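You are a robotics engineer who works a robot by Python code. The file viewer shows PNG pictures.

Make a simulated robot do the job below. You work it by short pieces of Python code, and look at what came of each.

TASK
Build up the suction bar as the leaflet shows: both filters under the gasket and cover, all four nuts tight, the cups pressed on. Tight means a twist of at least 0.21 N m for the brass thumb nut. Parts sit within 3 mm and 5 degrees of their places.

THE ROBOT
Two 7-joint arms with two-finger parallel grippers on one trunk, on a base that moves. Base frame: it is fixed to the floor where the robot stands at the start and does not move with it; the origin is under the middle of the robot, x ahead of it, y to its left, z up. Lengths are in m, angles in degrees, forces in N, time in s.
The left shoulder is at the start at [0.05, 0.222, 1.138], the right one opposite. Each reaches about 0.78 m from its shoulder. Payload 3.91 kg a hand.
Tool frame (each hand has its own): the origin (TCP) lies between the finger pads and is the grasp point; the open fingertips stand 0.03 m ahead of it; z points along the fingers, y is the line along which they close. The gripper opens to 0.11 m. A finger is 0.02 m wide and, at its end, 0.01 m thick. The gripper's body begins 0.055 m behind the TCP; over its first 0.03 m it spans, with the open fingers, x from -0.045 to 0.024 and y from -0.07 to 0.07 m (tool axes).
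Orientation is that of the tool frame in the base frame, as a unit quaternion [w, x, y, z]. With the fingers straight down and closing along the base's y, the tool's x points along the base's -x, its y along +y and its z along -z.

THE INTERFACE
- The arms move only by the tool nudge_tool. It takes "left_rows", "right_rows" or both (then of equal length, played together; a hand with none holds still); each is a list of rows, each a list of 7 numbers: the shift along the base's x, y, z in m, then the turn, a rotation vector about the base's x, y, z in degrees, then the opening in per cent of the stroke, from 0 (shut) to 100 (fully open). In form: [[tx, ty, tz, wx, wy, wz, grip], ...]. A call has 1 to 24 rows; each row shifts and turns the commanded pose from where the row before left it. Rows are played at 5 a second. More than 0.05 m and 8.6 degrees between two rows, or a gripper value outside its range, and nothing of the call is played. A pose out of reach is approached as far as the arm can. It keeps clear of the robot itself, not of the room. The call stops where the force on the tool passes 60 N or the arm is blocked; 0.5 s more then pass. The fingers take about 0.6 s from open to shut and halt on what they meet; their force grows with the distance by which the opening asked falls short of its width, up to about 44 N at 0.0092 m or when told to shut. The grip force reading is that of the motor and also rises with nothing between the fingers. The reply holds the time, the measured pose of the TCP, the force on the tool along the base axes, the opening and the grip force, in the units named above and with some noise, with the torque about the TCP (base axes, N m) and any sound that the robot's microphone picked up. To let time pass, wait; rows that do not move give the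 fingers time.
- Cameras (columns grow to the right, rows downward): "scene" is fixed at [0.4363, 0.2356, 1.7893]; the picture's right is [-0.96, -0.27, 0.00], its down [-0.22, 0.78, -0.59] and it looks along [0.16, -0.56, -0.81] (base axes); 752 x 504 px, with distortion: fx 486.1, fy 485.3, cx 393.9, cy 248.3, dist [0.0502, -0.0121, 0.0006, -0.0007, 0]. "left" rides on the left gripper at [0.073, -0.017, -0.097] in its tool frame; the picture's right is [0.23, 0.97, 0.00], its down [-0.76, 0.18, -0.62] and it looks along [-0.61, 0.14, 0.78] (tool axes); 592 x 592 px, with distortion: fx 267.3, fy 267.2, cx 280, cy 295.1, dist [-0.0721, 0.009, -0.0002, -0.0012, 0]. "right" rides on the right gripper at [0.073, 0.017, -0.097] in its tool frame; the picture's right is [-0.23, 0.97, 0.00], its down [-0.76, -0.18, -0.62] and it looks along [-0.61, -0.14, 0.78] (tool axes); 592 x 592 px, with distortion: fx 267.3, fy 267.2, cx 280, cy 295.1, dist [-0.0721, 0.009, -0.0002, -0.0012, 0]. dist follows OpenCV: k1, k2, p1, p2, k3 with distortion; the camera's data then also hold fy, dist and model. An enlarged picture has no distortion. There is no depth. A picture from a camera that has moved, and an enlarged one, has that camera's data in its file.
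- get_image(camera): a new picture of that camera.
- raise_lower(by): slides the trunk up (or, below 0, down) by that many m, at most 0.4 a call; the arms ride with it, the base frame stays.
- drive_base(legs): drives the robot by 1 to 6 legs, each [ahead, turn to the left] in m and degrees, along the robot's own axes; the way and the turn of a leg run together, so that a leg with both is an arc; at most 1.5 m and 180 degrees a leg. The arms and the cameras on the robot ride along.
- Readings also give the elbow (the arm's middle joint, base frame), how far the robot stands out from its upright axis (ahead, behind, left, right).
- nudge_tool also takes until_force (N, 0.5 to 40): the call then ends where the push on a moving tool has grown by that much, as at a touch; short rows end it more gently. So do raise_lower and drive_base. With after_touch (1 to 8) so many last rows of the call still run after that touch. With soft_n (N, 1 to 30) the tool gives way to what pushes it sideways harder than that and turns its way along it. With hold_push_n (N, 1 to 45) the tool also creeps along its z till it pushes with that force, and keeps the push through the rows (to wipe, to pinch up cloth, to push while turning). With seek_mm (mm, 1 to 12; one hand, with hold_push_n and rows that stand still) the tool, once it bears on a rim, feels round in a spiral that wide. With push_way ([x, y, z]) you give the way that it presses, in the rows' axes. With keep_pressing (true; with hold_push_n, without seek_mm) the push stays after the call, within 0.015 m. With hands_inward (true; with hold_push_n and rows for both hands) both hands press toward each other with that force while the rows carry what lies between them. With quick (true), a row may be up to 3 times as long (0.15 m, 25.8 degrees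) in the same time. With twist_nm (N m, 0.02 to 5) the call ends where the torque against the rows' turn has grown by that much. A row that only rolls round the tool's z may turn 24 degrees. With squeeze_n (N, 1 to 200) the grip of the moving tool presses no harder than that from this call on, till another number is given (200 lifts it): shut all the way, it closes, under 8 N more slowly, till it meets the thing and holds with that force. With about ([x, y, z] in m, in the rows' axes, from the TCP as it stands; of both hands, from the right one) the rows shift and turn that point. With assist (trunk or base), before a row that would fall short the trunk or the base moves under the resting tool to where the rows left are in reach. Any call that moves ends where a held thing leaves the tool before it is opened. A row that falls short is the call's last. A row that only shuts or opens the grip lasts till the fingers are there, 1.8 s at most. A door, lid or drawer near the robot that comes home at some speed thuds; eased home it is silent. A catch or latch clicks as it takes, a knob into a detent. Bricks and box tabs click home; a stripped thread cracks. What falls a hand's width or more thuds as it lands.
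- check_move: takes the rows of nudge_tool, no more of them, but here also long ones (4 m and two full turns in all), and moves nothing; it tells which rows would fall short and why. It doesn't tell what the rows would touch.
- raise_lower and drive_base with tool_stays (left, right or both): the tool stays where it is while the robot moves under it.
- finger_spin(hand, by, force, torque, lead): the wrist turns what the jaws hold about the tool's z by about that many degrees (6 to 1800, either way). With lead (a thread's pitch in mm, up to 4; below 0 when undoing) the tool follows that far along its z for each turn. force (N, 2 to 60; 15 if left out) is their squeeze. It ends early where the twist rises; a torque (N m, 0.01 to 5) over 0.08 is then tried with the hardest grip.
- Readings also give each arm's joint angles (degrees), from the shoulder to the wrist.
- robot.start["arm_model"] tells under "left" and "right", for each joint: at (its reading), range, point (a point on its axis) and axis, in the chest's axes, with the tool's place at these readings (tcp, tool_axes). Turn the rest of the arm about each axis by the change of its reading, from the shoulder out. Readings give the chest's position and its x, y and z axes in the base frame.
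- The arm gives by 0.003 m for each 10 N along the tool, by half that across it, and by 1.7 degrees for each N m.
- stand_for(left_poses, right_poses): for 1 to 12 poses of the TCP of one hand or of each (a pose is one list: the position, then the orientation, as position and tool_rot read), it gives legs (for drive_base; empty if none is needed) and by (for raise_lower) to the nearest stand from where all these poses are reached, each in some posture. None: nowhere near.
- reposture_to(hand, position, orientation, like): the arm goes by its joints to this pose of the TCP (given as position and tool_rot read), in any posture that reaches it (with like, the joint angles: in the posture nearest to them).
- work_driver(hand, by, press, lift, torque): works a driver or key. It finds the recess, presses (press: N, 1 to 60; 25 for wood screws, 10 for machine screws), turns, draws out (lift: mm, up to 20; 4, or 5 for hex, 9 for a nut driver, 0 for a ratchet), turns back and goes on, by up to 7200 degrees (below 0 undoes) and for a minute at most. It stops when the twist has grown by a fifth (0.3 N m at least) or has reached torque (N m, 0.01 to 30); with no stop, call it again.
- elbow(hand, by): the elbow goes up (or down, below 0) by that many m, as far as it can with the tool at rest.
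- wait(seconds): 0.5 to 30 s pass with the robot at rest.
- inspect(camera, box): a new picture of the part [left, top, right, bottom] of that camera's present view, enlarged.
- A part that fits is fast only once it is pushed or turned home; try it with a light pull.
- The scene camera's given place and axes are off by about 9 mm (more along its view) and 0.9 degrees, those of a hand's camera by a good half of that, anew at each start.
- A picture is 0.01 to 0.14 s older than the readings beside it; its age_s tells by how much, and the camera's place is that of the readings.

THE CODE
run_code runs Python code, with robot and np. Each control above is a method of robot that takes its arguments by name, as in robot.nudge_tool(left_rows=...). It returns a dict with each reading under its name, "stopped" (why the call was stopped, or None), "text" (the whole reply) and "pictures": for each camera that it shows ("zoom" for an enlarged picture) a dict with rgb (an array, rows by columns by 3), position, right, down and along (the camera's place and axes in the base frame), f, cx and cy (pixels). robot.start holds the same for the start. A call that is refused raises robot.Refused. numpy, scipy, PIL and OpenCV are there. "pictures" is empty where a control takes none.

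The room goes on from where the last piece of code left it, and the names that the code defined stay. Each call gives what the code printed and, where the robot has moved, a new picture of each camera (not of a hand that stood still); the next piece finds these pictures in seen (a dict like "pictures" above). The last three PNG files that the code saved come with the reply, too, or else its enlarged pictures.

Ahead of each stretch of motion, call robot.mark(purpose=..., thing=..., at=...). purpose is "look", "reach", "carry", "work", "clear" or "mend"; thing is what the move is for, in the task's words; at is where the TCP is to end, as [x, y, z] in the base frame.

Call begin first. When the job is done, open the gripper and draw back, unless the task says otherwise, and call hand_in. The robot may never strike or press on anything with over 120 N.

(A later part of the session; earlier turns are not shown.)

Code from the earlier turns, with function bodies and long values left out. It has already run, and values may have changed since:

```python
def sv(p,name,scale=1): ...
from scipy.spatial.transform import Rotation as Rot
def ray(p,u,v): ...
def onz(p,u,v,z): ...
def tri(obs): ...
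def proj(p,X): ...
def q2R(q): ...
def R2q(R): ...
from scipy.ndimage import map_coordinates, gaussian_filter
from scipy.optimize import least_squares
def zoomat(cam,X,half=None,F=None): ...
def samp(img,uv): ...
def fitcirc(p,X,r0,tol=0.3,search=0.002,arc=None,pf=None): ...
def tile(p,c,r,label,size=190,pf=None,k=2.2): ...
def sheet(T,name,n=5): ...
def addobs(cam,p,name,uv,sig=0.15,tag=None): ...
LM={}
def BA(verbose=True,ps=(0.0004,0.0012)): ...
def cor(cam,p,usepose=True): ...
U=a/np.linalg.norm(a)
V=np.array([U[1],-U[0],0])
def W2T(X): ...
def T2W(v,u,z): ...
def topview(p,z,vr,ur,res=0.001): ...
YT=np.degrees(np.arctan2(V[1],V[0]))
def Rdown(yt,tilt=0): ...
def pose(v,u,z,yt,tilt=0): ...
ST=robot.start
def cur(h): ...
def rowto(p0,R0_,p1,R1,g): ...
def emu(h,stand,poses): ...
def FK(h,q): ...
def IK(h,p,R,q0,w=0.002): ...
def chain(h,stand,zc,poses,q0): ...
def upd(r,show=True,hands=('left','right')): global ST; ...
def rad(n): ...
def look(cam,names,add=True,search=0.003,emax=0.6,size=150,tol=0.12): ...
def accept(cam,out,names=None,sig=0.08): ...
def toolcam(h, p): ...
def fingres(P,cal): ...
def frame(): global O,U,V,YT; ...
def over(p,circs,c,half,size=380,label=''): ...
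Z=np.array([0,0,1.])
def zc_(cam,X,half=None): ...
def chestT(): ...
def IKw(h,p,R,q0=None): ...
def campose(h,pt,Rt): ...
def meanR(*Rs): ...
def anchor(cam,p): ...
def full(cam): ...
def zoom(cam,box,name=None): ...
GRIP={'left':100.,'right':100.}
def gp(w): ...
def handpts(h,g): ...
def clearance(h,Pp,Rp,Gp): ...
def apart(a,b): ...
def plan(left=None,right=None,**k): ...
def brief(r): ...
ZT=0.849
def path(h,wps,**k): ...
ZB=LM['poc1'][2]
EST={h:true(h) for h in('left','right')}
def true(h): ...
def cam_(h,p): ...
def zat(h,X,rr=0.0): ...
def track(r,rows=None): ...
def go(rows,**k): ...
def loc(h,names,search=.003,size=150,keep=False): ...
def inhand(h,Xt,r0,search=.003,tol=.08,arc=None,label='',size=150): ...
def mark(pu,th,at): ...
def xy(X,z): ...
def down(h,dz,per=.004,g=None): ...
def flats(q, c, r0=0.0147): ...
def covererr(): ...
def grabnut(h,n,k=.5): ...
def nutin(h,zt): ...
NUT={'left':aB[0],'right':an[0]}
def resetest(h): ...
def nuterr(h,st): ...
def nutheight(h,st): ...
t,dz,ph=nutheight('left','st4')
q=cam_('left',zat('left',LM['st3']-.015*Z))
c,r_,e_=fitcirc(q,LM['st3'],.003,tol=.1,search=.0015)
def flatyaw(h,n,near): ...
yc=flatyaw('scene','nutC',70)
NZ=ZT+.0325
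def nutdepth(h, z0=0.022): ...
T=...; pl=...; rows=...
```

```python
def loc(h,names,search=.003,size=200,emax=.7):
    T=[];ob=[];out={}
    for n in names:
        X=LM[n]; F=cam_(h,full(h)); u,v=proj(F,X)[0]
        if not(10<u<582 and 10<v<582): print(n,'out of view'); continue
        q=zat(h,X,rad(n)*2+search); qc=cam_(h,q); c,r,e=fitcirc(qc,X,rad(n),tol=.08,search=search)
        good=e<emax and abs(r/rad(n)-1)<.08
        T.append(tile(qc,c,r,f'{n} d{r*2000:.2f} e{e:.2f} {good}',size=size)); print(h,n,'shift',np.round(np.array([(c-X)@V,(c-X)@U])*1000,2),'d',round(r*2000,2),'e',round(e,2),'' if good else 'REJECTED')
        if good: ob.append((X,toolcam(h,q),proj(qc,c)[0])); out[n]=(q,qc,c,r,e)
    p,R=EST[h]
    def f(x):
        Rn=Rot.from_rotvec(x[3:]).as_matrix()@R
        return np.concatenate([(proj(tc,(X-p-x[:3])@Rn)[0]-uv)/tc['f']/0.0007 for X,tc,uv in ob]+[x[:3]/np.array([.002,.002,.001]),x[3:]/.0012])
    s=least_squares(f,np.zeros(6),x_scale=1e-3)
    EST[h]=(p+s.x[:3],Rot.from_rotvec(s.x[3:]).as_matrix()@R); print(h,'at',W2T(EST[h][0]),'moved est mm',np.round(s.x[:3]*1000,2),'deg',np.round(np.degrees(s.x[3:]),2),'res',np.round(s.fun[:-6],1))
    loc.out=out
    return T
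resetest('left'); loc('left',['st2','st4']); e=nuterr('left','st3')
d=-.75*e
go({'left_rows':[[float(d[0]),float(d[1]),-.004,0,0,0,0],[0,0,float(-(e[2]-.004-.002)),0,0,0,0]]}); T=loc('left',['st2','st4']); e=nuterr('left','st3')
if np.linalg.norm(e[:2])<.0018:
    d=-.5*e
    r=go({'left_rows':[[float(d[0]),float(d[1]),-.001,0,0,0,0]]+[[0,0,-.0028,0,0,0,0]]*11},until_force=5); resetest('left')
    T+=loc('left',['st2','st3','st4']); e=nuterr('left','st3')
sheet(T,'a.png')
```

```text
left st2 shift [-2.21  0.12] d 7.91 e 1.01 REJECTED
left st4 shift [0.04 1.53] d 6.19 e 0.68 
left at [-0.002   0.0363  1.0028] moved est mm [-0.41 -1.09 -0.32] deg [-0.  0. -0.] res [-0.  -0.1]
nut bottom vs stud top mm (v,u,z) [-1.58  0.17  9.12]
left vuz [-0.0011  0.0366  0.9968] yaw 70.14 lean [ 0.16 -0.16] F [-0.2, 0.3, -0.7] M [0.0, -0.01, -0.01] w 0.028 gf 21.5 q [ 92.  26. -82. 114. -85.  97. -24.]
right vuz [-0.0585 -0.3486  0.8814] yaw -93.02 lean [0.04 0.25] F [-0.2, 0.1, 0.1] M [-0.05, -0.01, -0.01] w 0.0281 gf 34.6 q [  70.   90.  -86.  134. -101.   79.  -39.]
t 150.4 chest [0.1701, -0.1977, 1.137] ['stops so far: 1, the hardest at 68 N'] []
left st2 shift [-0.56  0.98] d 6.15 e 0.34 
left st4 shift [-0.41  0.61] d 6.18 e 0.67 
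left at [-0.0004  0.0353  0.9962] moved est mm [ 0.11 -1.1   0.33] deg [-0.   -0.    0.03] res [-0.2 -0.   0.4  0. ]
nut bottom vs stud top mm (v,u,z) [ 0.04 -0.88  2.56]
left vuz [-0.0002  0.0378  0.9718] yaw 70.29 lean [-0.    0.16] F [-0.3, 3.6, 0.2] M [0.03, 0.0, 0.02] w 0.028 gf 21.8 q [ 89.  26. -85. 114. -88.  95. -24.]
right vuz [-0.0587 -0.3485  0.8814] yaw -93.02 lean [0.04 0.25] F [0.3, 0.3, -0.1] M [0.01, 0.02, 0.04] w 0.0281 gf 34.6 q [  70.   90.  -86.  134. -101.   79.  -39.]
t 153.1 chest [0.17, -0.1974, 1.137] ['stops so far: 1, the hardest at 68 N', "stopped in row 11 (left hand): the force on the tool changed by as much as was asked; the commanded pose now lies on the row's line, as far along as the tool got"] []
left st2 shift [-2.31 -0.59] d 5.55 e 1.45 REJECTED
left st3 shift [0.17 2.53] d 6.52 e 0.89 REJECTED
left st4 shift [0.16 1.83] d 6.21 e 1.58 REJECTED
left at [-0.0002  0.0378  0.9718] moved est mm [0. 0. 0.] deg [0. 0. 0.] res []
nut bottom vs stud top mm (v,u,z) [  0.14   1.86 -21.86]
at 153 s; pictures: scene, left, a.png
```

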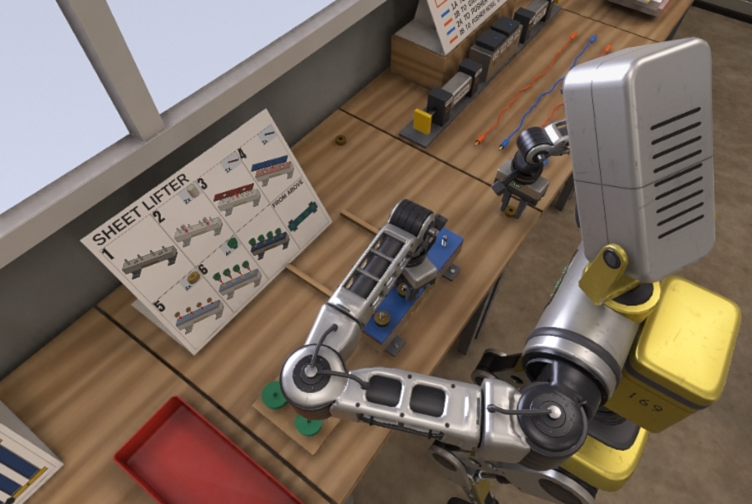

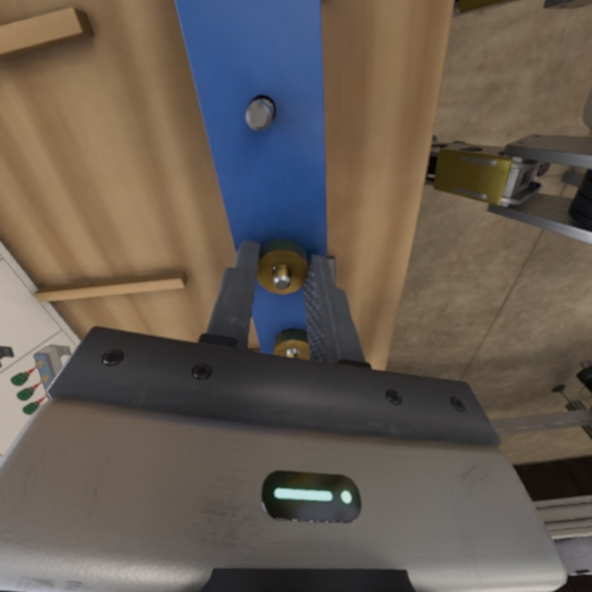

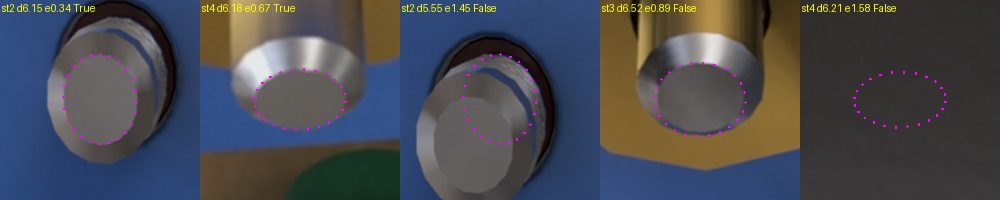

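```python
mark('work','nut',xy(LM['st3'],ZB+.047))
d=.0012*U
go({'left_rows':[[float(d[0]),float(d[1]),-.0011,0,0,0,0]]})
def spin(h,st):
    r=upd(robot.finger_spin(hand=h,by=1800,force=15,torque=0.32,lead=1.5),show=False); brief(r); resetest(h); GRIP[h]=gp(ST[h+'_grip_width'])
    T=loc(h,[st]); t,dz,ph=nutheight(h,st); t.save('b.png'); return dz
spin('left','st3'); print(W2T(ST['left_elbow']))
```

```text
left vuz [-0.0002  0.0378  0.9718] yaw 70.03 lean [-0.    0.16] F [-2.5, 3.9, 2.1] M [0.04, 0.03, 0.06] w 0.028 gf 21.9 q [ 89.  26. -85. 114. -88.  95. -24.]
right vuz [-0.0588 -0.3485  0.8815] yaw -93.02 lean [0.14 0.18] F [-0.2, -0.4, 0.6] M [0.0, 0.02, 0.04] w 0.0281 gf 34.9 q [  70.   90.  -86.  134. -101.   79.  -39.]
t 153.5 chest [0.1698, -0.1974, 1.137] ['stops so far: 1, the hardest at 68 N'] []
left vuz [-0.0001  0.0365  0.9681] yaw 179.83 lean [ 0.96 -0.18] F [-0.2, -0.1, -0.1] M [0.0, -0.01, 0.01] w 0.0438 gf 0.0 q [ 79.  25. -75. 115. -96. 104.  86.]
right vuz [-0.0585 -0.3486  0.8814] yaw -93.02 lean [0.04 0.25] F [-0.5, -0.3, 0.4] M [0.02, 0.0, 0.01] w 0.0281 gf 34.5 q [  70.   90.  -86.  134. -101.   79.  -39.]
t 207.2 chest [0.17, -0.1977, 1.137] ['stops so far: 1, the hardest at 68 N', 'fingers rolled: 1087.0', 'strokes: 10', 'stopped: the twist at the wrist rose to the torque asked for'] ['left_mean force: [-0.08, 0.19, 0.19]', 'right_mean force: [-0.2, -0.09, 0.48]']
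left st3 shift [-1.74 -1.35] d 6.19 e 0.24 
left at [0.0014 0.0378 0.9678] moved est mm [ 1.85  0.7  -0.32] deg [ 0. -0. -0.] res [-0.  -0.1]
st3 nut top below stud top mm 15.2 corner phase 15.0
[-0.0415  0.3185  1.0867]
at 207 s; pictures: scene, left, b.png
```

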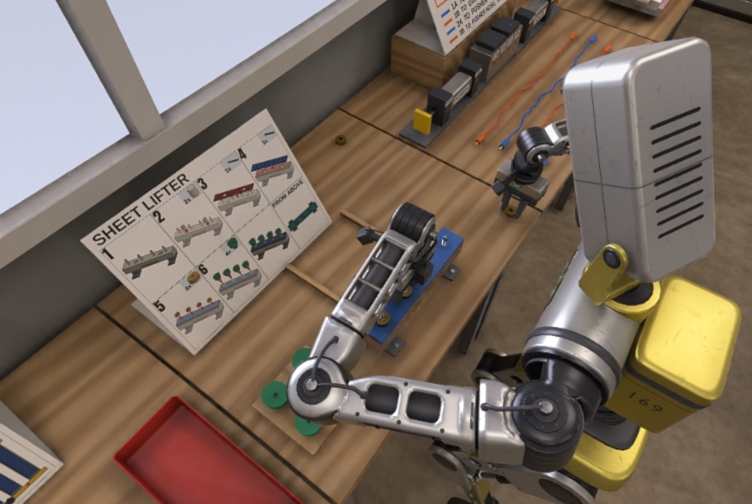

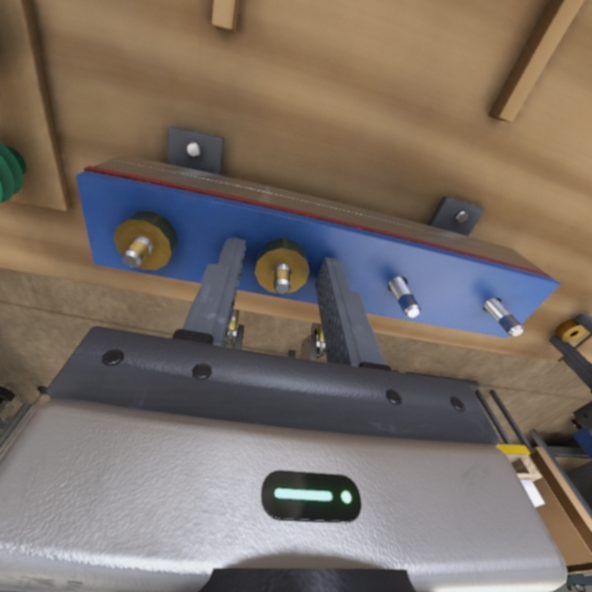

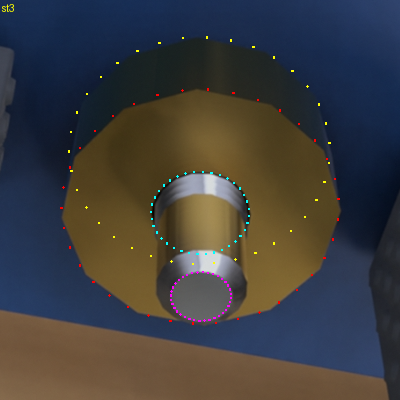

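```python
loc('right',['nutA']); aA=nutdepth('right',.0218); NUT['right']=aA[0]
R=Rdown(-80); tgt=LM['st1']-R@xy(aA[0],0); pl=EST['left'][0]; pr=EST['right'][0]
Wl=[(xy(pl,1.02),None,None),(xy(LM['cup2'],1.02),Rdown(90),gp(.062))]
Wr=[(xy(pr,.95),None,None),(xy(pr,1.02)+.08*U+.02*V,None,None),(xy(tgt,1.03),R,None),(xy(tgt,1.003),None,None)]
rows=plan(left=Wl,right=Wr,step=.028)
if plan.ok:
    mark('carry','nut',xy(tgt,ZB+.052)); go(rows); T=loc('right',['st2'],search=.004); a=nutin('right',.0218); e=nuterr('right','st1')
    T+=[a[2]]+loc('left',['cup1','cup2','cup3','cup4'],search=.004); sheet(T,'a.png',6); z=zoom('scene',[340,220,500,370],'b.png')
```

```text
right nutA shift [-0.88 -0.78] d 10.59 e 0.27 
right at [-0.0562 -0.3468  0.8818] moved est mm [ 1.04  0.36 -0.14] deg [ 0. -0.  0.] res [ 0. -0.]
right  tool mm [-0.37 -0.18 21.8 ] d 10.57 e 0.28
outline r 15.05
left rows 16 clear [-22. -11.  10.  27.  30.  30.  30.  30.  30.  30.  60.  60.  90.  90.  90.  90.  90.]
right rows 16 clear [  3.  13.  33.  58.  78.  95. 112. 128. 139. 143. 144. 146.  67.  39.  35.  23.  13.]
hands apart min 139.0
every row is in reach
left vuz [-0.0005  0.2505  1.0186] yaw 89.78 lean [ 0.22 -0.29] F [-0.1, 0.2, -0.4] M [0.02, 0.02, 0.0] w 0.0617 gf 0.1 q [ 88.  66. -72. 121. -83. 104. -36.]
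right vuz [-0.0023 -0.1131  1.0034] yaw -80.16 lean [-0.27 -0.24] F [0.1, 0.9, -0.7] M [0.02, 0.03, -0.01] w 0.0281 gf 34.8 q [ 91.  36. -80. 120. -83.  99. -12.]
t 210.9 chest [0.1701, -0.1977, 1.1365] ['stops so far: 1, the hardest at 68 N'] []
right st2 shift [ 1.48 -0.05] d 6.2 e 0.16 
right at [-0.0018 -0.1123  1.0031] moved est mm [-1.37  0.55 -0.01] deg [0. 0. 0.] res [-0. -0.]
right  tool mm [-0.34 -0.19 21.8 ] d 10.63 e 0.27
nut bottom vs stud top mm (v,u,z) [-2.12 -0.29  9.59]
left cup1 shift [0.88 0.73] d 7.91 e 0.07 
left cup2 shift [0.51 0.88] d 7.89 e 0.07 
left cup3 shift [1.16 1.03] d 7.78 e 0.36 
left cup4 shift [0.75 1.24] d 7.88 e 0.08 
left at [-0.0008  0.2499  1.0188] moved est mm [-0.82 -0.25 -0.89] deg [-0.01 -0.    0.06] res [-0.3  0.1 -0.6 -0.4  0.8  0.4  0.3 -0.2]
at 211 s; pictures: scene, right, left, a.png, b.png
```

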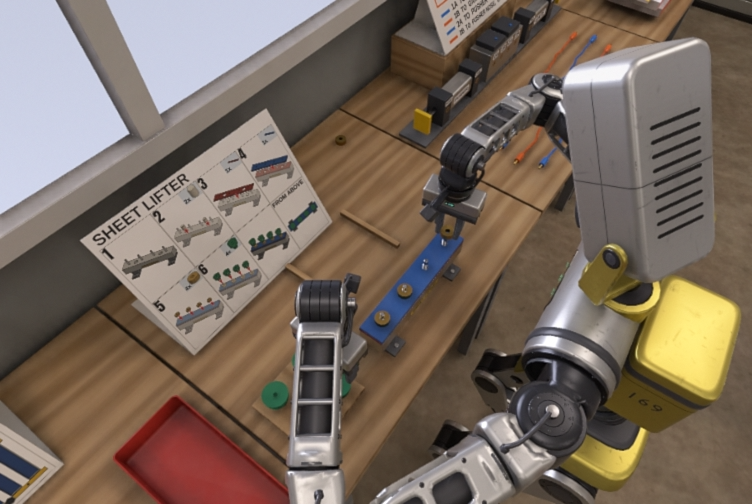

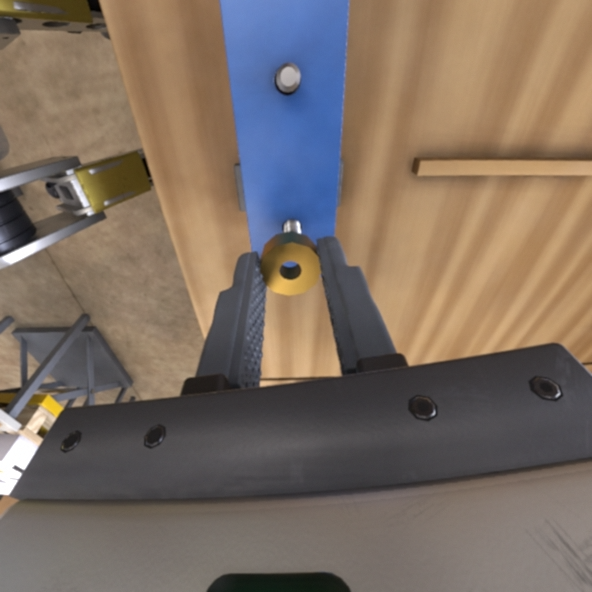

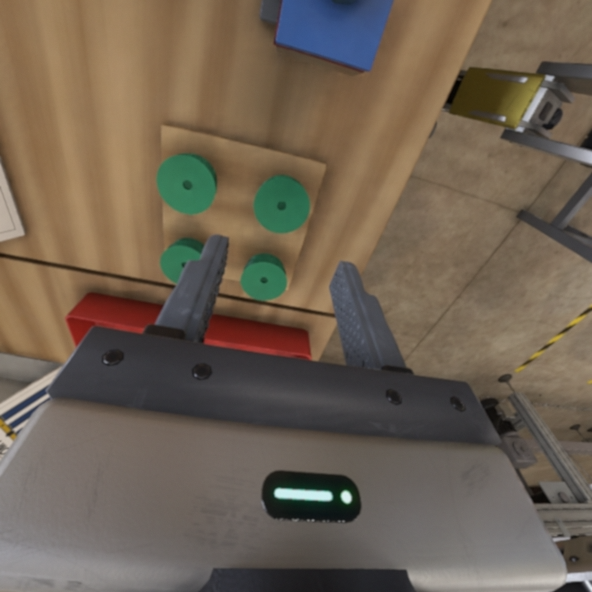

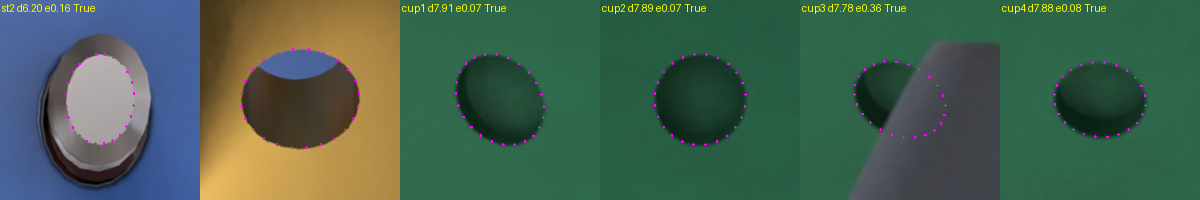

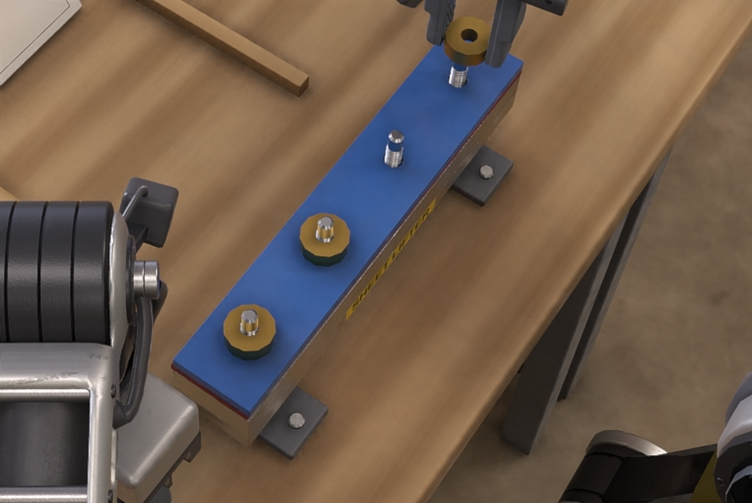

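```python
d=-.75*e
go({'right_rows':[[float(d[0]),float(d[1]),-.004,0,0,0,0],[0,0,float(-(e[2]-.004-.002)),0,0,0,0]]}); T=loc('right',['st2']); e=nuterr('right','st1')
if np.linalg.norm(e[:2])<.0018 and loc.out:
    d=-.5*e
    r=go({'right_rows':[[float(d[0]),float(d[1]),-.001,0,0,0,0]]+[[0,0,-.0028,0,0,0,0]]*11},until_force=5); EST['right']=(xy(EST['right'][0],cur('right')[0][2]),cur('right')[1])
    T+=loc('right',['st2','st1'],search=.004); e=nuterr('right','st1')
sheet(T,'a.png')
```

```text
left vuz [-0.0006  0.2503  1.0185] yaw 90.03 lean [ 0.03 -0.16] F [-1.1, 0.1, 0.2] M [-0.02, 0.01, 0.01] w 0.0617 gf 0.1 q [ 88.  66. -72. 121. -83. 104. -36.]
right vuz [-0.0008 -0.1133  0.995 ] yaw -80.16 lean [-0.27 -0.24] F [0.0, 0.8, -1.7] M [0.01, 0.0, 0.03] w 0.0281 gf 34.3 q [ 90.  36. -80. 120. -85.  98. -13.]
t 211.5 chest [0.1701, -0.1977, 1.1365] ['stops so far: 1, the hardest at 68 N'] []
right st2 shift [-0.81  0.55] d 6.16 e 0.18 
right at [ 0.0004 -0.1128  0.9954] moved est mm [ 0.57 -0.79 -0.01] deg [-0. -0. -0.] res [0. 0.]
nut bottom vs stud top mm (v,u,z) [ 0.16 -0.87  1.9 ]
left vuz [-0.0006  0.2501  1.0185] yaw 90.03 lean [ 0.03 -0.16] F [0.0, -0.2, -0.3] M [0.0, 0.01, -0.02] w 0.0617 gf 0.1 q [ 88.  66. -72. 121. -83. 104. -36.]
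right vuz [-0.0002 -0.1133  0.9712] yaw -80.16 lean [-0.13 -0.45] F [0.0, -3.7, 2.1] M [-0.01, 0.0, 0.02] w 0.0281 gf 34.6 q [ 88.  36. -83. 121. -88.  97. -13.]
t 214.2 chest [0.1701, -0.1975, 1.1374] ['stops so far: 1, the hardest at 68 N', "stopped in row 11 (right hand): the force on the tool changed by as much as was asked; the commanded pose now lies on the row's line, as far along as the tool got"] []
right st2 shift [-0.4  -1.44] d 6.19 e 0.18 
right st1 shift [-0.37 -1.57] d 6.2 e 0.4 
right at [ 0.0002 -0.1118  0.971 ] moved est mm [ 0.85  1.23 -0.17] deg [ 0.   -0.   -0.01] res [ 0.1 -0.  -0.2 -0. ]
nut bottom vs stud top mm (v,u,z) [ -0.02   0.02 -22.45]
at 214 s; pictures: scene, right, a.png
```

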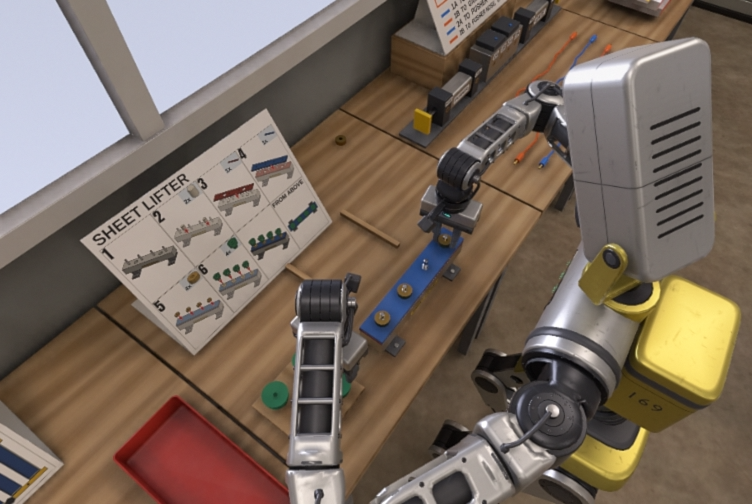

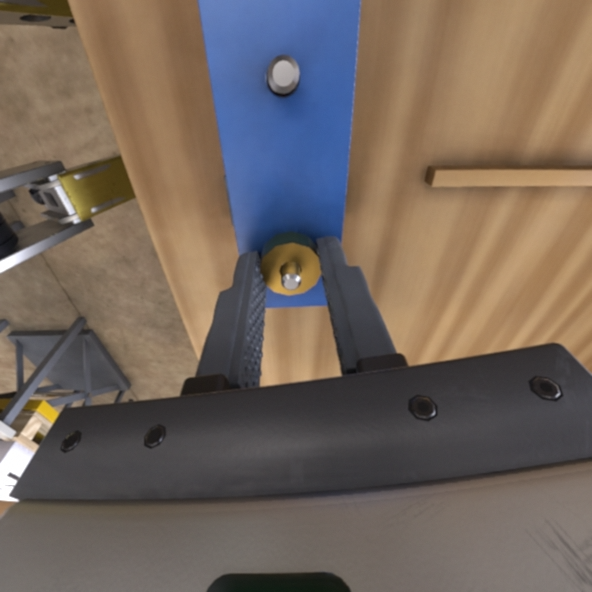

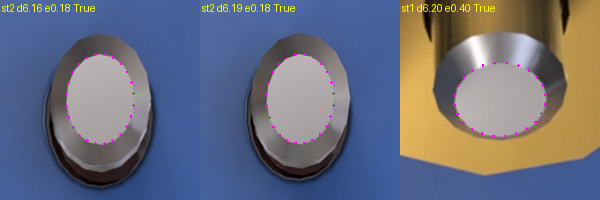

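```python
mark('work','nut',xy(LM['st1'],ZB+.047))
d=-.0007*U
go({'right_rows':[[float(d[0]),float(d[1]),-.0005,0,0,0,0]]})
spin('right','st1'); print(W2T(ST['right_elbow']))
z=zoom('scene',[250,60,430,190],'a.png')
```

```text
left vuz [-0.0006  0.2503  1.0185] yaw 90.03 lean [ 0.03 -0.16] F [0.7, -0.4, -1.5] M [-0.01, -0.04, 0.0] w 0.0617 gf 0.0 q [ 88.  66. -72. 121. -83. 104. -36.]
right vuz [-0.0002 -0.1135  0.9712] yaw -80.25 lean [ 0.04 -0.16] F [0.9, -0.6, 0.7] M [-0.09, 0.1, -0.02] w 0.0281 gf 34.6 q [ 88.  36. -82. 121. -88.  96. -13.]
t 214.6 chest [0.1701, -0.1973, 1.1375] ['stops so far: 1, the hardest at 68 N'] []
left vuz [-0.0007  0.2504  1.0185] yaw 90.03 lean [ 0.03 -0.16] F [-0.1, 0.2, 0.4] M [0.02, 0.0, -0.03] w 0.0617 gf 0.0 q [ 88.  66. -72. 121. -83. 104. -36.]
right vuz [ 0.     -0.1118  0.9657] yaw -92.29 lean [0. 0.] F [0.6, -0.6, 0.2] M [0.03, 0.0, -0.03] w 0.0438 gf 0.0 q [ 78.  35. -73. 121. -93. 103.  -1.]
t 264.9 chest [0.1696, -0.1969, 1.137] ['stops so far: 1, the hardest at 68 N', 'fingers rolled: 1089.0', 'strokes: 9', 'stopped: the twist at the wrist rose to the torque asked for'] ['left_mean force: [0.23, 0.04, -0.01]', 'right_mean force: [-0.41, 0.5, -0.1]']
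right st1 shift [-0.24 -0.26] d 6.19 e 0.23 
right at [ 0.0002 -0.1116  0.9656] moved est mm [ 0.3   0.13 -0.05] deg [ 0. -0.  0.] res [ 0. -0.]
st1 nut top below stud top mm 15.0 corner phase 12.0
[-0.0338 -0.3949  1.0924]
at 265 s; pictures: scene, right, b.png, a.png
```

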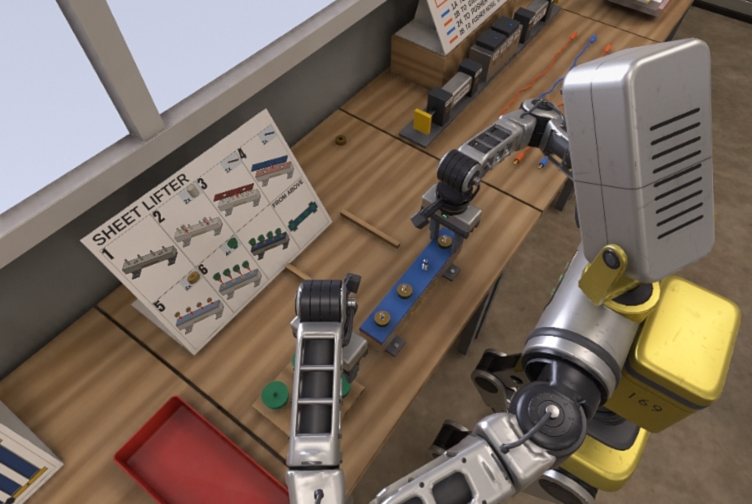

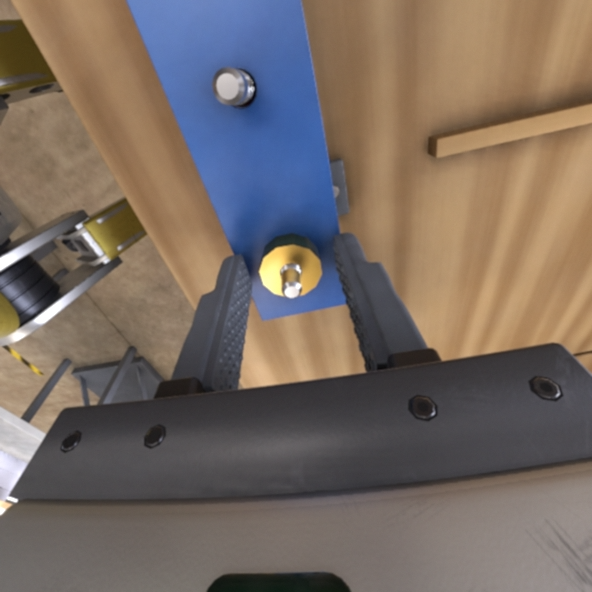

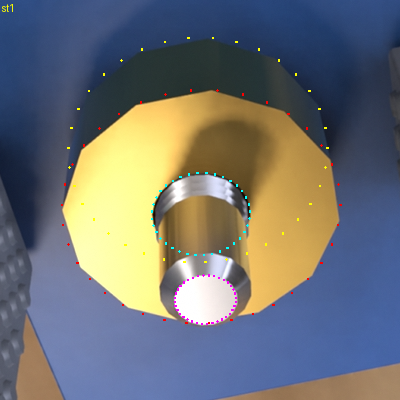

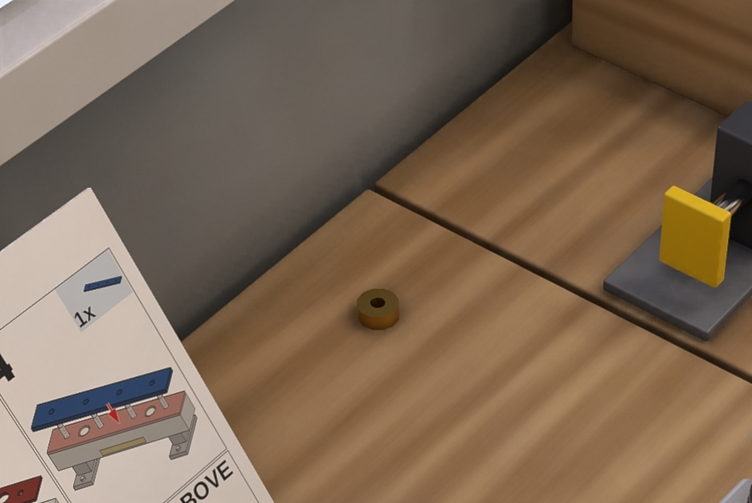

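```python
yd=flatyaw('scene','nutD',-18); TL=20
RD=Rdown(yd,TL); gD=xy(LM['nutD'],ZT+.0088)-RD[:,2]*.026
print(W2T(gD))
x,y,hh=ST['robot x, y, heading']; sb=W2T([x,y,0]); print(sb,hh-YT)
chain('right',(sb[0],sb[1],40),1.137,[(.25,-.25,1.0,yd,TL),(*W2T(gD-.06*RD[:,2]),yd,TL),(*W2T(gD),yd,TL)],ST['right_joint angles'])
chain('left',(sb[0],sb[1],40),1.137,[(0,.25,1.019,90)],ST['left_joint angles'])
pr=EST['right'][0]
rows=plan(right=[(xy(pr,1.02),None,None),(T2W(.25,-.24,1.0),RD,None)],step=.03)
if plan.ok:
    mark('reach','nut',gD); go(rows)
    r=upd(robot.drive_base(legs=[[0,float(40-(hh-YT))]],tool_stays='both'),show=False); brief(r); resetest('left'); resetest('right'); x,y,hh=ST['robot x, y, heading']; print(W2T([x,y,0]),hh-YT)
    sheet(loc('right',['nutD'],search=.006),'a.png')
```

```text
nutD shift [0. 0. 0.] e 0.15 corners at 23.0 r 0.0151 -> yaw -22.0
[ 0.4274 -0.2907  0.8822]
[-0.3512 -0.0277  0.    ] 2.178346539750173
(0.25, -0.25, 1.0, np.float64(-22.0), 20) [  29.  115.  -40.  110.  -91.   68. -108.] err 0.0 elbow [-0.03 -0.4   1.25]
(np.float64(0.40840729070310033), np.float64(-0.28299311901018864), np.float64(0.9386135653875881), np.float64(-22.0), 20) [  80.   80.  -81.   60. -105.   74. -135.] err 0.0 elbow [ 0.07 -0.34  1.13]
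(np.float64(0.4274342239927911), np.float64(-0.2906804990564396), np.float64(0.8822320081404336), np.float64(-22.0), 20) [  73.   73.  -82.   48. -101.   64. -140.] err 0.0 elbow [ 0.09 -0.32  1.11]
(0, 0.25, 1.019, 90) [ 109.    9. -102.   82.  -70.   84.  -60.] err 0.0 elbow [-0.26  0.38  1.23]
right rows 14 clear [  6.  17.  39.  25.  27.  54.  81. 130. 128. 126. 124. 122. 121. 120. 119.]
hands apart min 156.0
every row is in reach
left vuz [-0.0006  0.2503  1.0185] yaw 90.03 lean [ 0.03 -0.16] F [0.8, 0.3, -0.3] M [-0.02, 0.02, 0.0] w 0.0617 gf 0.1 q [ 88.  66. -72. 121. -83. 104. -36.]
right vuz [ 0.2491 -0.2407  0.9993] yaw -22.02 lean [17.93 -7.32] F [-0.5, 0.4, 0.1] M [0.0, -0.01, 0.03] w 0.0438 gf 0.0 q [  93.   36.  -87.   76. -106.   86. -116.]
t 268.2 chest [0.1712, -0.1983, 1.1369] ['stops so far: 1, the hardest at 68 N'] []
left vuz [-0.0024  0.2526  1.0183] yaw 90.28 lean [ 0.06 -0.32] F [0.4, 0.2, 0.3] M [0.06, 0.02, -0.04] w 0.0617 gf 0.0 q [ 92.   9. -78.  82. -90. 102. -57.]
right vuz [ 0.2514 -0.2373  1.0011] yaw -21.53 lean [18.4  -7.24] F [0.6, 0.4, 0.2] M [0.01, -0.04, -0.03] w 0.0438 gf 0.0 q [  96.  102.  -88.  111. -107.   92. -111.]
t 274.3 chest [0.1711, -0.1984, 1.1369] ['stops so far: 1, the hardest at 68 N'] []
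[-0.3511 -0.0242  0.    ] 40.67834653975017
right nutD shift [ 3.42 -1.35] d 10.58 e 0.15 
right at [ 0.2493 -0.2364  1.0003] moved est mm [-1.65  1.49 -0.82] deg [0.01 0.02 0.  ] res [-0.  -0.2]
at 274 s; pictures: scene, right, a.png
```

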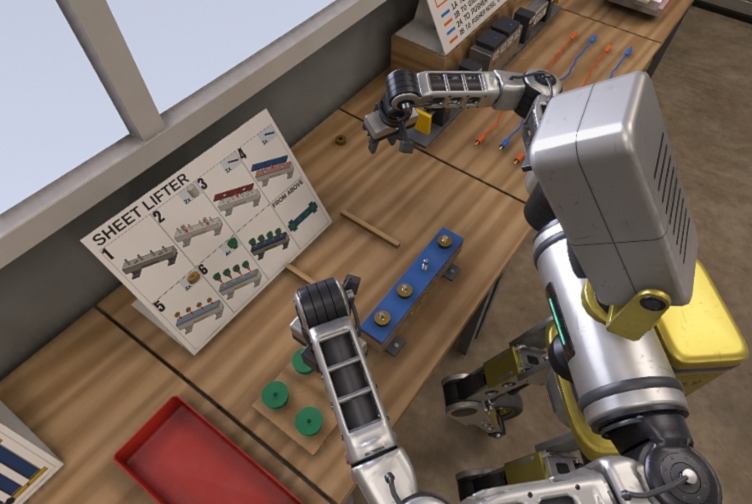

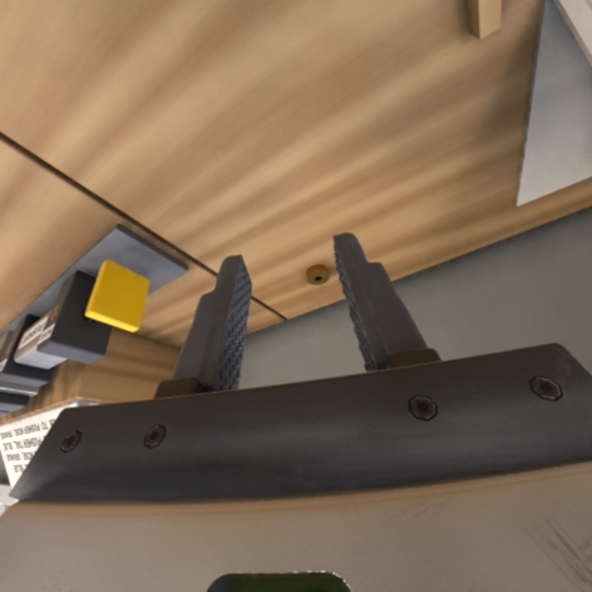

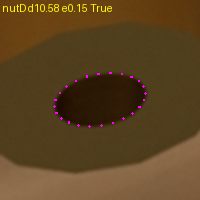

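```python
rows=plan(right=[(gD-.06*RD[:,2],RD,None),(gD-.012*RD[:,2],None,gp(.042))],step=.026)
if plan.ok:
    go(rows); T=loc('right',['nutD'],search=.005); off=EST['right'][1].T@(gD-EST['right'][0]); print('to go, tool',off)
    q=cam_('right',zat('right',LM['nutD'],.025)); print(flats(q,LM['nutD'])); sheet(T,'a.png')
```

```text
right rows 11 clear [120. 116. 110. 101.  93.  85.  76.  68.  57.  40.  22.  13.]
hands apart min 311.0
every row is in reach
left vuz [-0.0025  0.2527  1.0184] yaw 90.28 lean [ 0.06 -0.32] F [0.8, -0.7, 0.0] M [-0.01, 0.01, -0.02] w 0.0617 gf 0.0 q [ 92.   9. -78.  82. -90. 102. -57.]
right vuz [ 0.4249 -0.2904  0.8939] yaw -22.04 lean [18.16 -7.33] F [-0.3, -0.9, 0.0] M [0.05, -0.02, -0.01] w 0.0438 gf 0.0 q [  81.   75.  -93.   50.  -97.   64. -139.]
t 277.0 chest [0.1711, -0.1983, 1.137] ['stops so far: 1, the hardest at 68 N'] []
right nutD shift [ 1.27 -1.67] d 10.79 e 0.29 
right at [ 0.4231 -0.288   0.8932] moved est mm [-0.28  1.62 -0.42] deg [0. 0. 0.] res [ 0.  -0.1]
to go, tool [-0.001  -0.0009  0.012 ]
(np.float64(22.0), np.float64(0.015199999999999997))
at 277 s; pictures: scene, right, a.png
```

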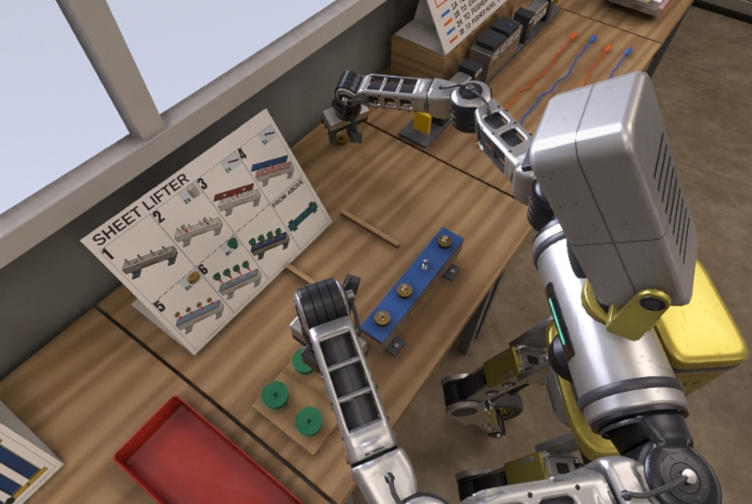

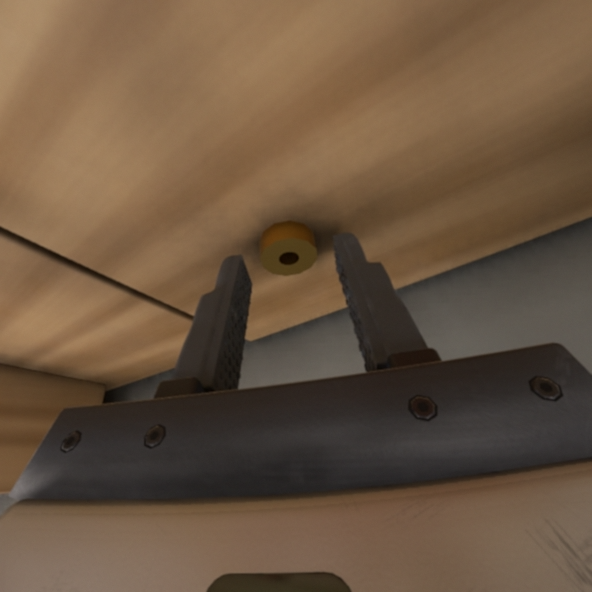

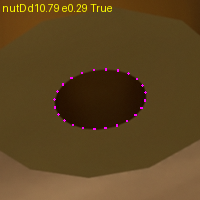

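```python
d=EST['right'][1]@np.array([-.0002,-.0006,.0108])
r=go({'right_rows':[[*map(float,d/3),0,0,0,gp(.04)]]*3},until_force=3)
go({'right_rows':[[0,0,0,0,0,0,0]]},squeeze_n=30)
T=loc('right',['nutD'],search=.003)
def nutpose(h,X0):
    # level nut: centre of its top face, with depth from the outline's size
    q=cam_(h,zat(h,X0,.022)); c,r,e=fitcirc(q,X0,.0053,tol=.08,search=.003)
    img=gaussian_filter(q['rgb'].astype(float),(1,1,0)); th=np.radians(np.arange(0,360,2.)); D=np.cos(th)[:,None]*V+np.sin(th)[:,None]*U
    def sc(rc,ph):
        an_=(np.degrees(th)-ph)%30-15; rr=rc*np.cos(np.radians(15))/np.cos(np.radians(an_))
        return np.sqrt(np.linalg.norm(samp(img,proj(q,c+(rr+.00012)[:,None]*D))-samp(img,proj(q,c+(rr-.00012)[:,None]*D)),axis=1)).mean()
    _,rc,ph=max((sc(rc,ph),rc,ph) for rc in np.arange(.0146,.0156,.00003) for ph in np.arange(0,30,1.5))
    c2=q['position']+(c-q['position'])*.01502/rc; p,R=EST[h]; print('hole d',round(r*2000,2),'outline r',round(rc*1000,2),'tool',R.T@(c-p),R.T@(c2-p))
    return R.T@(c2-p),over(q,[(c,r),(c,rc),(c-.012*Z,rc)],c,.022,size=400)
nt,t=nutpose('right',LM['nutD']); t.save('a.png'); RDg=EST['right'][1]
```

```text
left vuz [-0.0025  0.2527  1.0184] yaw 90.28 lean [ 0.06 -0.32] F [-0.2, 0.6, -1.1] M [0.0, 0.02, 0.01] w 0.0617 gf 0.1 q [ 92.   9. -78.  82. -90. 102. -57.]
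right vuz [ 0.4281 -0.2916  0.8832] yaw -22.04 lean [18.16 -7.33] F [0.4, 0.7, 0.3] M [0.04, 0.02, -0.03] w 0.04 gf 0.0 q [  79.   73.  -93.   46.  -96.   62. -141.]
t 278.0 chest [0.1711, -0.1983, 1.137] ['stops so far: 1, the hardest at 68 N'] []
left vuz [-0.0025  0.2527  1.0184] yaw 90.28 lean [ 0.06 -0.32] F [1.0, -0.4, -0.5] M [0.0, -0.03, -0.01] w 0.0617 gf 0.1 q [ 92.   9. -78.  82. -90. 102. -57.]
right vuz [ 0.428  -0.2918  0.8831] yaw -22.04 lean [18.16 -7.33] F [0.5, 0.0, 0.3] M [-0.02, -0.03, -0.02] w 0.028 gf 26.4 q [  79.   74.  -93.   46.  -96.   62. -141.]
t 279.2 chest [0.1711, -0.1983, 1.137] ['stops so far: 1, the hardest at 68 N'] ['left_mean force: [0.13, -0.01, -0.11]', 'right_mean force: [-0.21, 0.09, -0.13]']
right nutD shift [ 0.13 -0.52] d 10.75 e 0.31 
right at [ 0.427  -0.2901  0.883 ] moved est mm [ 0.13  0.45 -0.08] deg [ 0. -0.  0.] res [ 0. -0.]
hole d 10.74 outline r 15.26 tool [-0.0011 -0.0003  0.0249] [ 0.     -0.0002  0.0231]
at 279 s; pictures: scene, right, a.png
```

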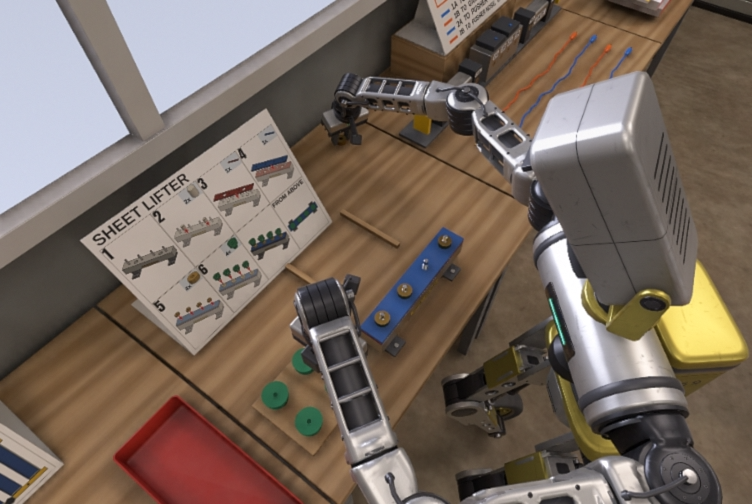

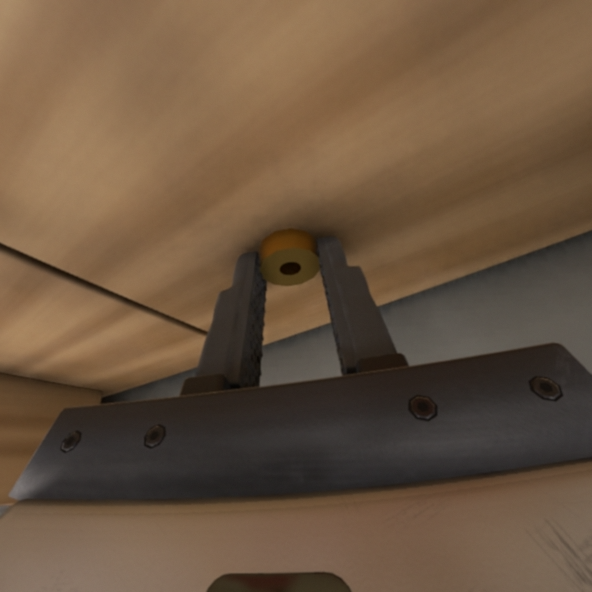

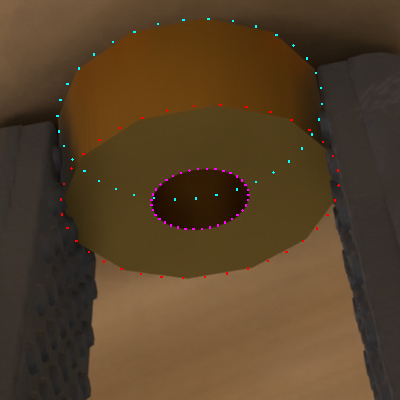

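```python
nt=np.array([-.0003,-.0002,.0235])
Rz=lambda a: Rot.from_euler('z',a,degrees=True).as_matrix()
RP=Rz(-75-yd)@RDg; tgt=LM['st2']+(.012+.012)*Z-RP@nt; print(W2T(tgt))
pr=EST['right'][0]
rows=plan(right=[(pr+.05*Z-.015*V,None,None),(T2W(.2,-.17,1.015),Rz(-20)@RDg,None)],step=.03)
if plan.ok:
    mark('carry','nut',tgt-.035*Z); go(rows)
    x,y,hh=ST['robot x, y, heading']
    r=upd(robot.drive_base(legs=[[0,float(1-(hh-YT))]],tool_stays='both'),show=False); brief(r); resetest('left'); resetest('right'); x,y,hh=ST['robot x, y, heading']; print(W2T([x,y,0]),hh-YT)
    rows=plan(right=[(tgt+.028*Z,RP,None),(tgt,None,None)],step=.028)
    if plan.ok and ST['right_grip_width']>.025:
        go(rows); T=loc('right',['st3','st4'],search=.004); p,R=EST['right']; nt2,t=nutpose('right',p+R@nt); sheet(T,'a.png'); t.save('b.png')
```

```text
[-0.002  -0.0294  1.0057]
right rows 12 clear [  2.  14.  36.  55.  66.  76.  85.  95. 104. 114. 123. 131. 134.]
hands apart min 212.0
every row is in reach
left vuz [-0.0024  0.2526  1.0184] yaw 90.28 lean [ 0.06 -0.32] F [0.5, -0.5, 0.1] M [-0.01, -0.01, 0.04] w 0.0617 gf 0.0 q [ 92.   9. -78.  82. -90. 102. -57.]
right vuz [ 0.2023 -0.1728  1.0168] yaw -42.12 lean [ 14.9  -13.15] F [0.7, 1.2, -0.8] M [0.02, -0.02, 0.01] w 0.028 gf 26.4 q [  90.   92.  -78.  120. -104.  107.  -74.]
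t 282.1 chest [0.1712, -0.1983, 1.1369] ['stops so far: 1, the hardest at 68 N'] []
left vuz [-0.0008  0.2499  1.0197] yaw 89.77 lean [-0.01 -0.41] F [0.0, 0.2, -0.1] M [-0.01, 0.01, -0.01] w 0.0617 gf 0.0 q [ 86.  68. -70. 122. -82. 104. -36.]
right vuz [ 0.2006 -0.1757  1.0158] yaw -42.49 lean [ 14.55 -13.03] F [0.7, -0.4, -0.7] M [0.0, 0.0, 0.04] w 0.028 gf 26.5 q [  92.   26.  -82.   81. -110.  101.  -85.]
t 288.4 chest [0.1712, -0.1983, 1.1366] ['stops so far: 1, the hardest at 68 N'] []
[-0.3532 -0.0311  0.    ] 0.6783465397501729
right rows 12 clear [135. 136. 137. 139. 141. 107. 109. 111.  68.  40.  37.  25.  14.]
hands apart min 32.0
every row is in reach
left vuz [-0.0008  0.2498  1.0196] yaw 89.77 lean [-0.01 -0.41] F [0.4, 0.5, 0.3] M [-0.01, 0.0, 0.02] w 0.0617 gf 0.0 q [ 86.  68. -70. 122. -82. 104. -36.]
right vuz [-0.0008 -0.0312  1.0082] yaw -75.05 lean [  4.99 -18.78] F [-0.5, -0.4, -0.5] M [0.01, -0.04, -0.03] w 0.028 gf 26.6 q [ 112.    4. -101.  101.  -74.   97.  -12.]
t 291.2 chest [0.1712, -0.1982, 1.1368] ['stops so far: 1, the hardest at 68 N'] []
right st3 shift [-0.79 -0.8 ] d 6.09 e 0.19 
st4 out of view
right at [-0.0009 -0.029   1.0062] moved est mm [ 1.02  0.48 -0.02] deg [ 0. -0. -0.] res [ 0. -0.]
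hole d 10.59 outline r 15.02 tool [-0.0001 -0.0002  0.0234] [-0.0001 -0.0002  0.0234]
at 291 s; pictures: scene, right, a.png, b.png
```

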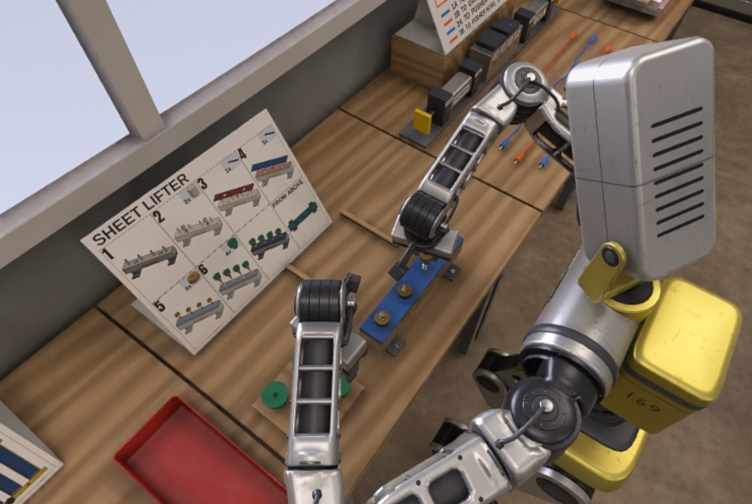

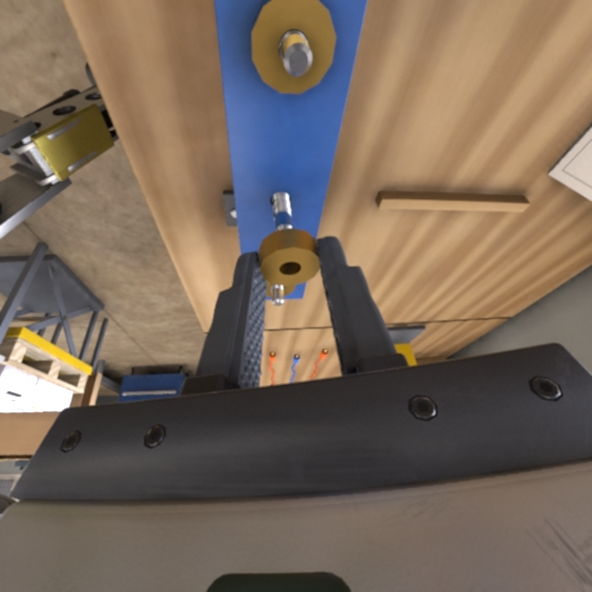

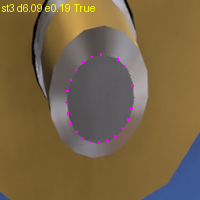

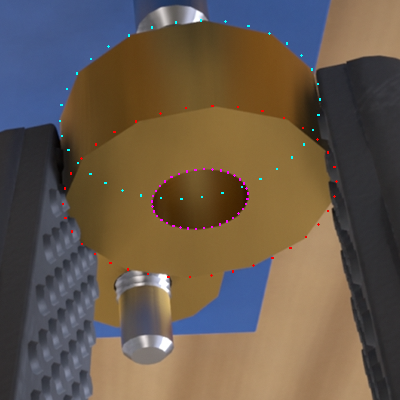

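```python
def nuterrD():
    p,R=EST['right']; e=p+R@nt2-.012*Z-LM['st2']; print('nut bottom vs stud top mm',np.round(np.array([e@V,e@U,e[2]])*1000,2)); return e
loc('right',['st3','st1']); e=nuterrD(); d=-.7*e
go({'right_rows':[[float(d[0]),float(d[1]),-.005,0,0,0,0],[0,0,float(-(e[2]-.005-.002)),0,0,0,0]]}); T=loc('right',['st3','st1']); e=nuterrD()
if np.linalg.norm(e[:2])<.0018 and loc.out:
    d=-.5*e
    r=go({'right_rows':[[float(d[0]),float(d[1]),-.001,0,0,0,0]]+[[0,0,-.0028,0,0,0,0]]*11},until_force=4); EST['right']=(xy(EST['right'][0],cur('right')[0][2]),cur('right')[1])
    T+=loc('right',['st3','st2','st1'],search=.004); p,R=EST['right']; nt3,t=nutpose('right',p+R@nt2); t.save('b.png'); e=nuterrD()
sheet(T,'a.png')
```

```text
right st3 shift [ 0.01 -0.01] d 6.09 e 0.17 
right st1 shift [0.1  0.86] d 6.13 e 0.66 
right at [-0.001  -0.0288  1.0067] moved est mm [-0.06  0.19  0.58] deg [-0.    0.   -0.02] res [ 0.1 -0.  -0.3  0.1]
nut bottom vs stud top mm [ 0.81  0.9  13.04]
left vuz [-0.0007  0.2498  1.0197] yaw 89.77 lean [-0.01 -0.41] F [0.8, -0.1, -0.8] M [0.04, 0.0, 0.01] w 0.0617 gf 0.0 q [ 86.  68. -70. 122. -82. 104. -36.]
right vuz [-0.0022 -0.0308  0.9965] yaw -75.05 lean [  4.99 -18.78] F [-0.4, 0.2, -0.9] M [0.02, 0.0, 0.02] w 0.028 gf 26.5 q [ 110.    4. -102.  102.  -75.   96.  -11.]
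t 292.1 chest [0.1711, -0.1983, 1.1368] ['stops so far: 1, the hardest at 68 N'] []
right st3 shift [-0.58 -0.88] d 6.15 e 0.21 
right st1 shift [0.93 3.2 ] d 5.02 e 1.04 REJECTED
right at [-0.0011 -0.0288  0.9958] moved est mm [ 0.85  0.62 -0.04] deg [ 0. -0. -0.] res [ 0. -0.]
nut bottom vs stud top mm [0.72 0.88 2.12]
left vuz [-0.0008  0.2497  1.0198] yaw 89.77 lean [-0.01 -0.41] F [0.1, 0.6, 1.0] M [-0.03, 0.0, 0.03] w 0.0617 gf 0.1 q [ 86.  68. -70. 122. -82. 104. -36.]
right vuz [-0.0028 -0.0306  0.9739] yaw -75.12 lean [  4.97 -18.77] F [-0.2, -2.9, -1.0] M [-0.05, -0.04, 0.0] w 0.028 gf 26.0 q [ 108.    4. -104.  102.  -78.   94.  -10.]
t 294.7 chest [0.1711, -0.1984, 1.1369] ['stops so far: 1, the hardest at 68 N', "stopped in row 11 (right hand): the force on the tool changed by as much as was asked; the commanded pose now lies on the row's line, as far along as the tool got"] []
right st3 shift [-2.08  3.73] d 6.03 e 2.81 REJECTED
right st2 shift [-0.29 -4.1 ] d 6.37 e 0.51 
right st1 shift [ 0.78 -0.89] d 5.33 e 1.32 REJECTED
right at [-0.0023 -0.0279  0.9729] moved est mm [ 1.4   2.35 -0.95] deg [ 0. -0.  0.] res [ 0.  -0.1]
hole d 10.48 outline r 15.02 tool [-0.     -0.0002  0.0234] [-0.     -0.0002  0.0234]
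nut bottom vs stud top mm [ -0.46   1.83 -20.75]
at 295 s; pictures: scene, right, b.png, a.png
```

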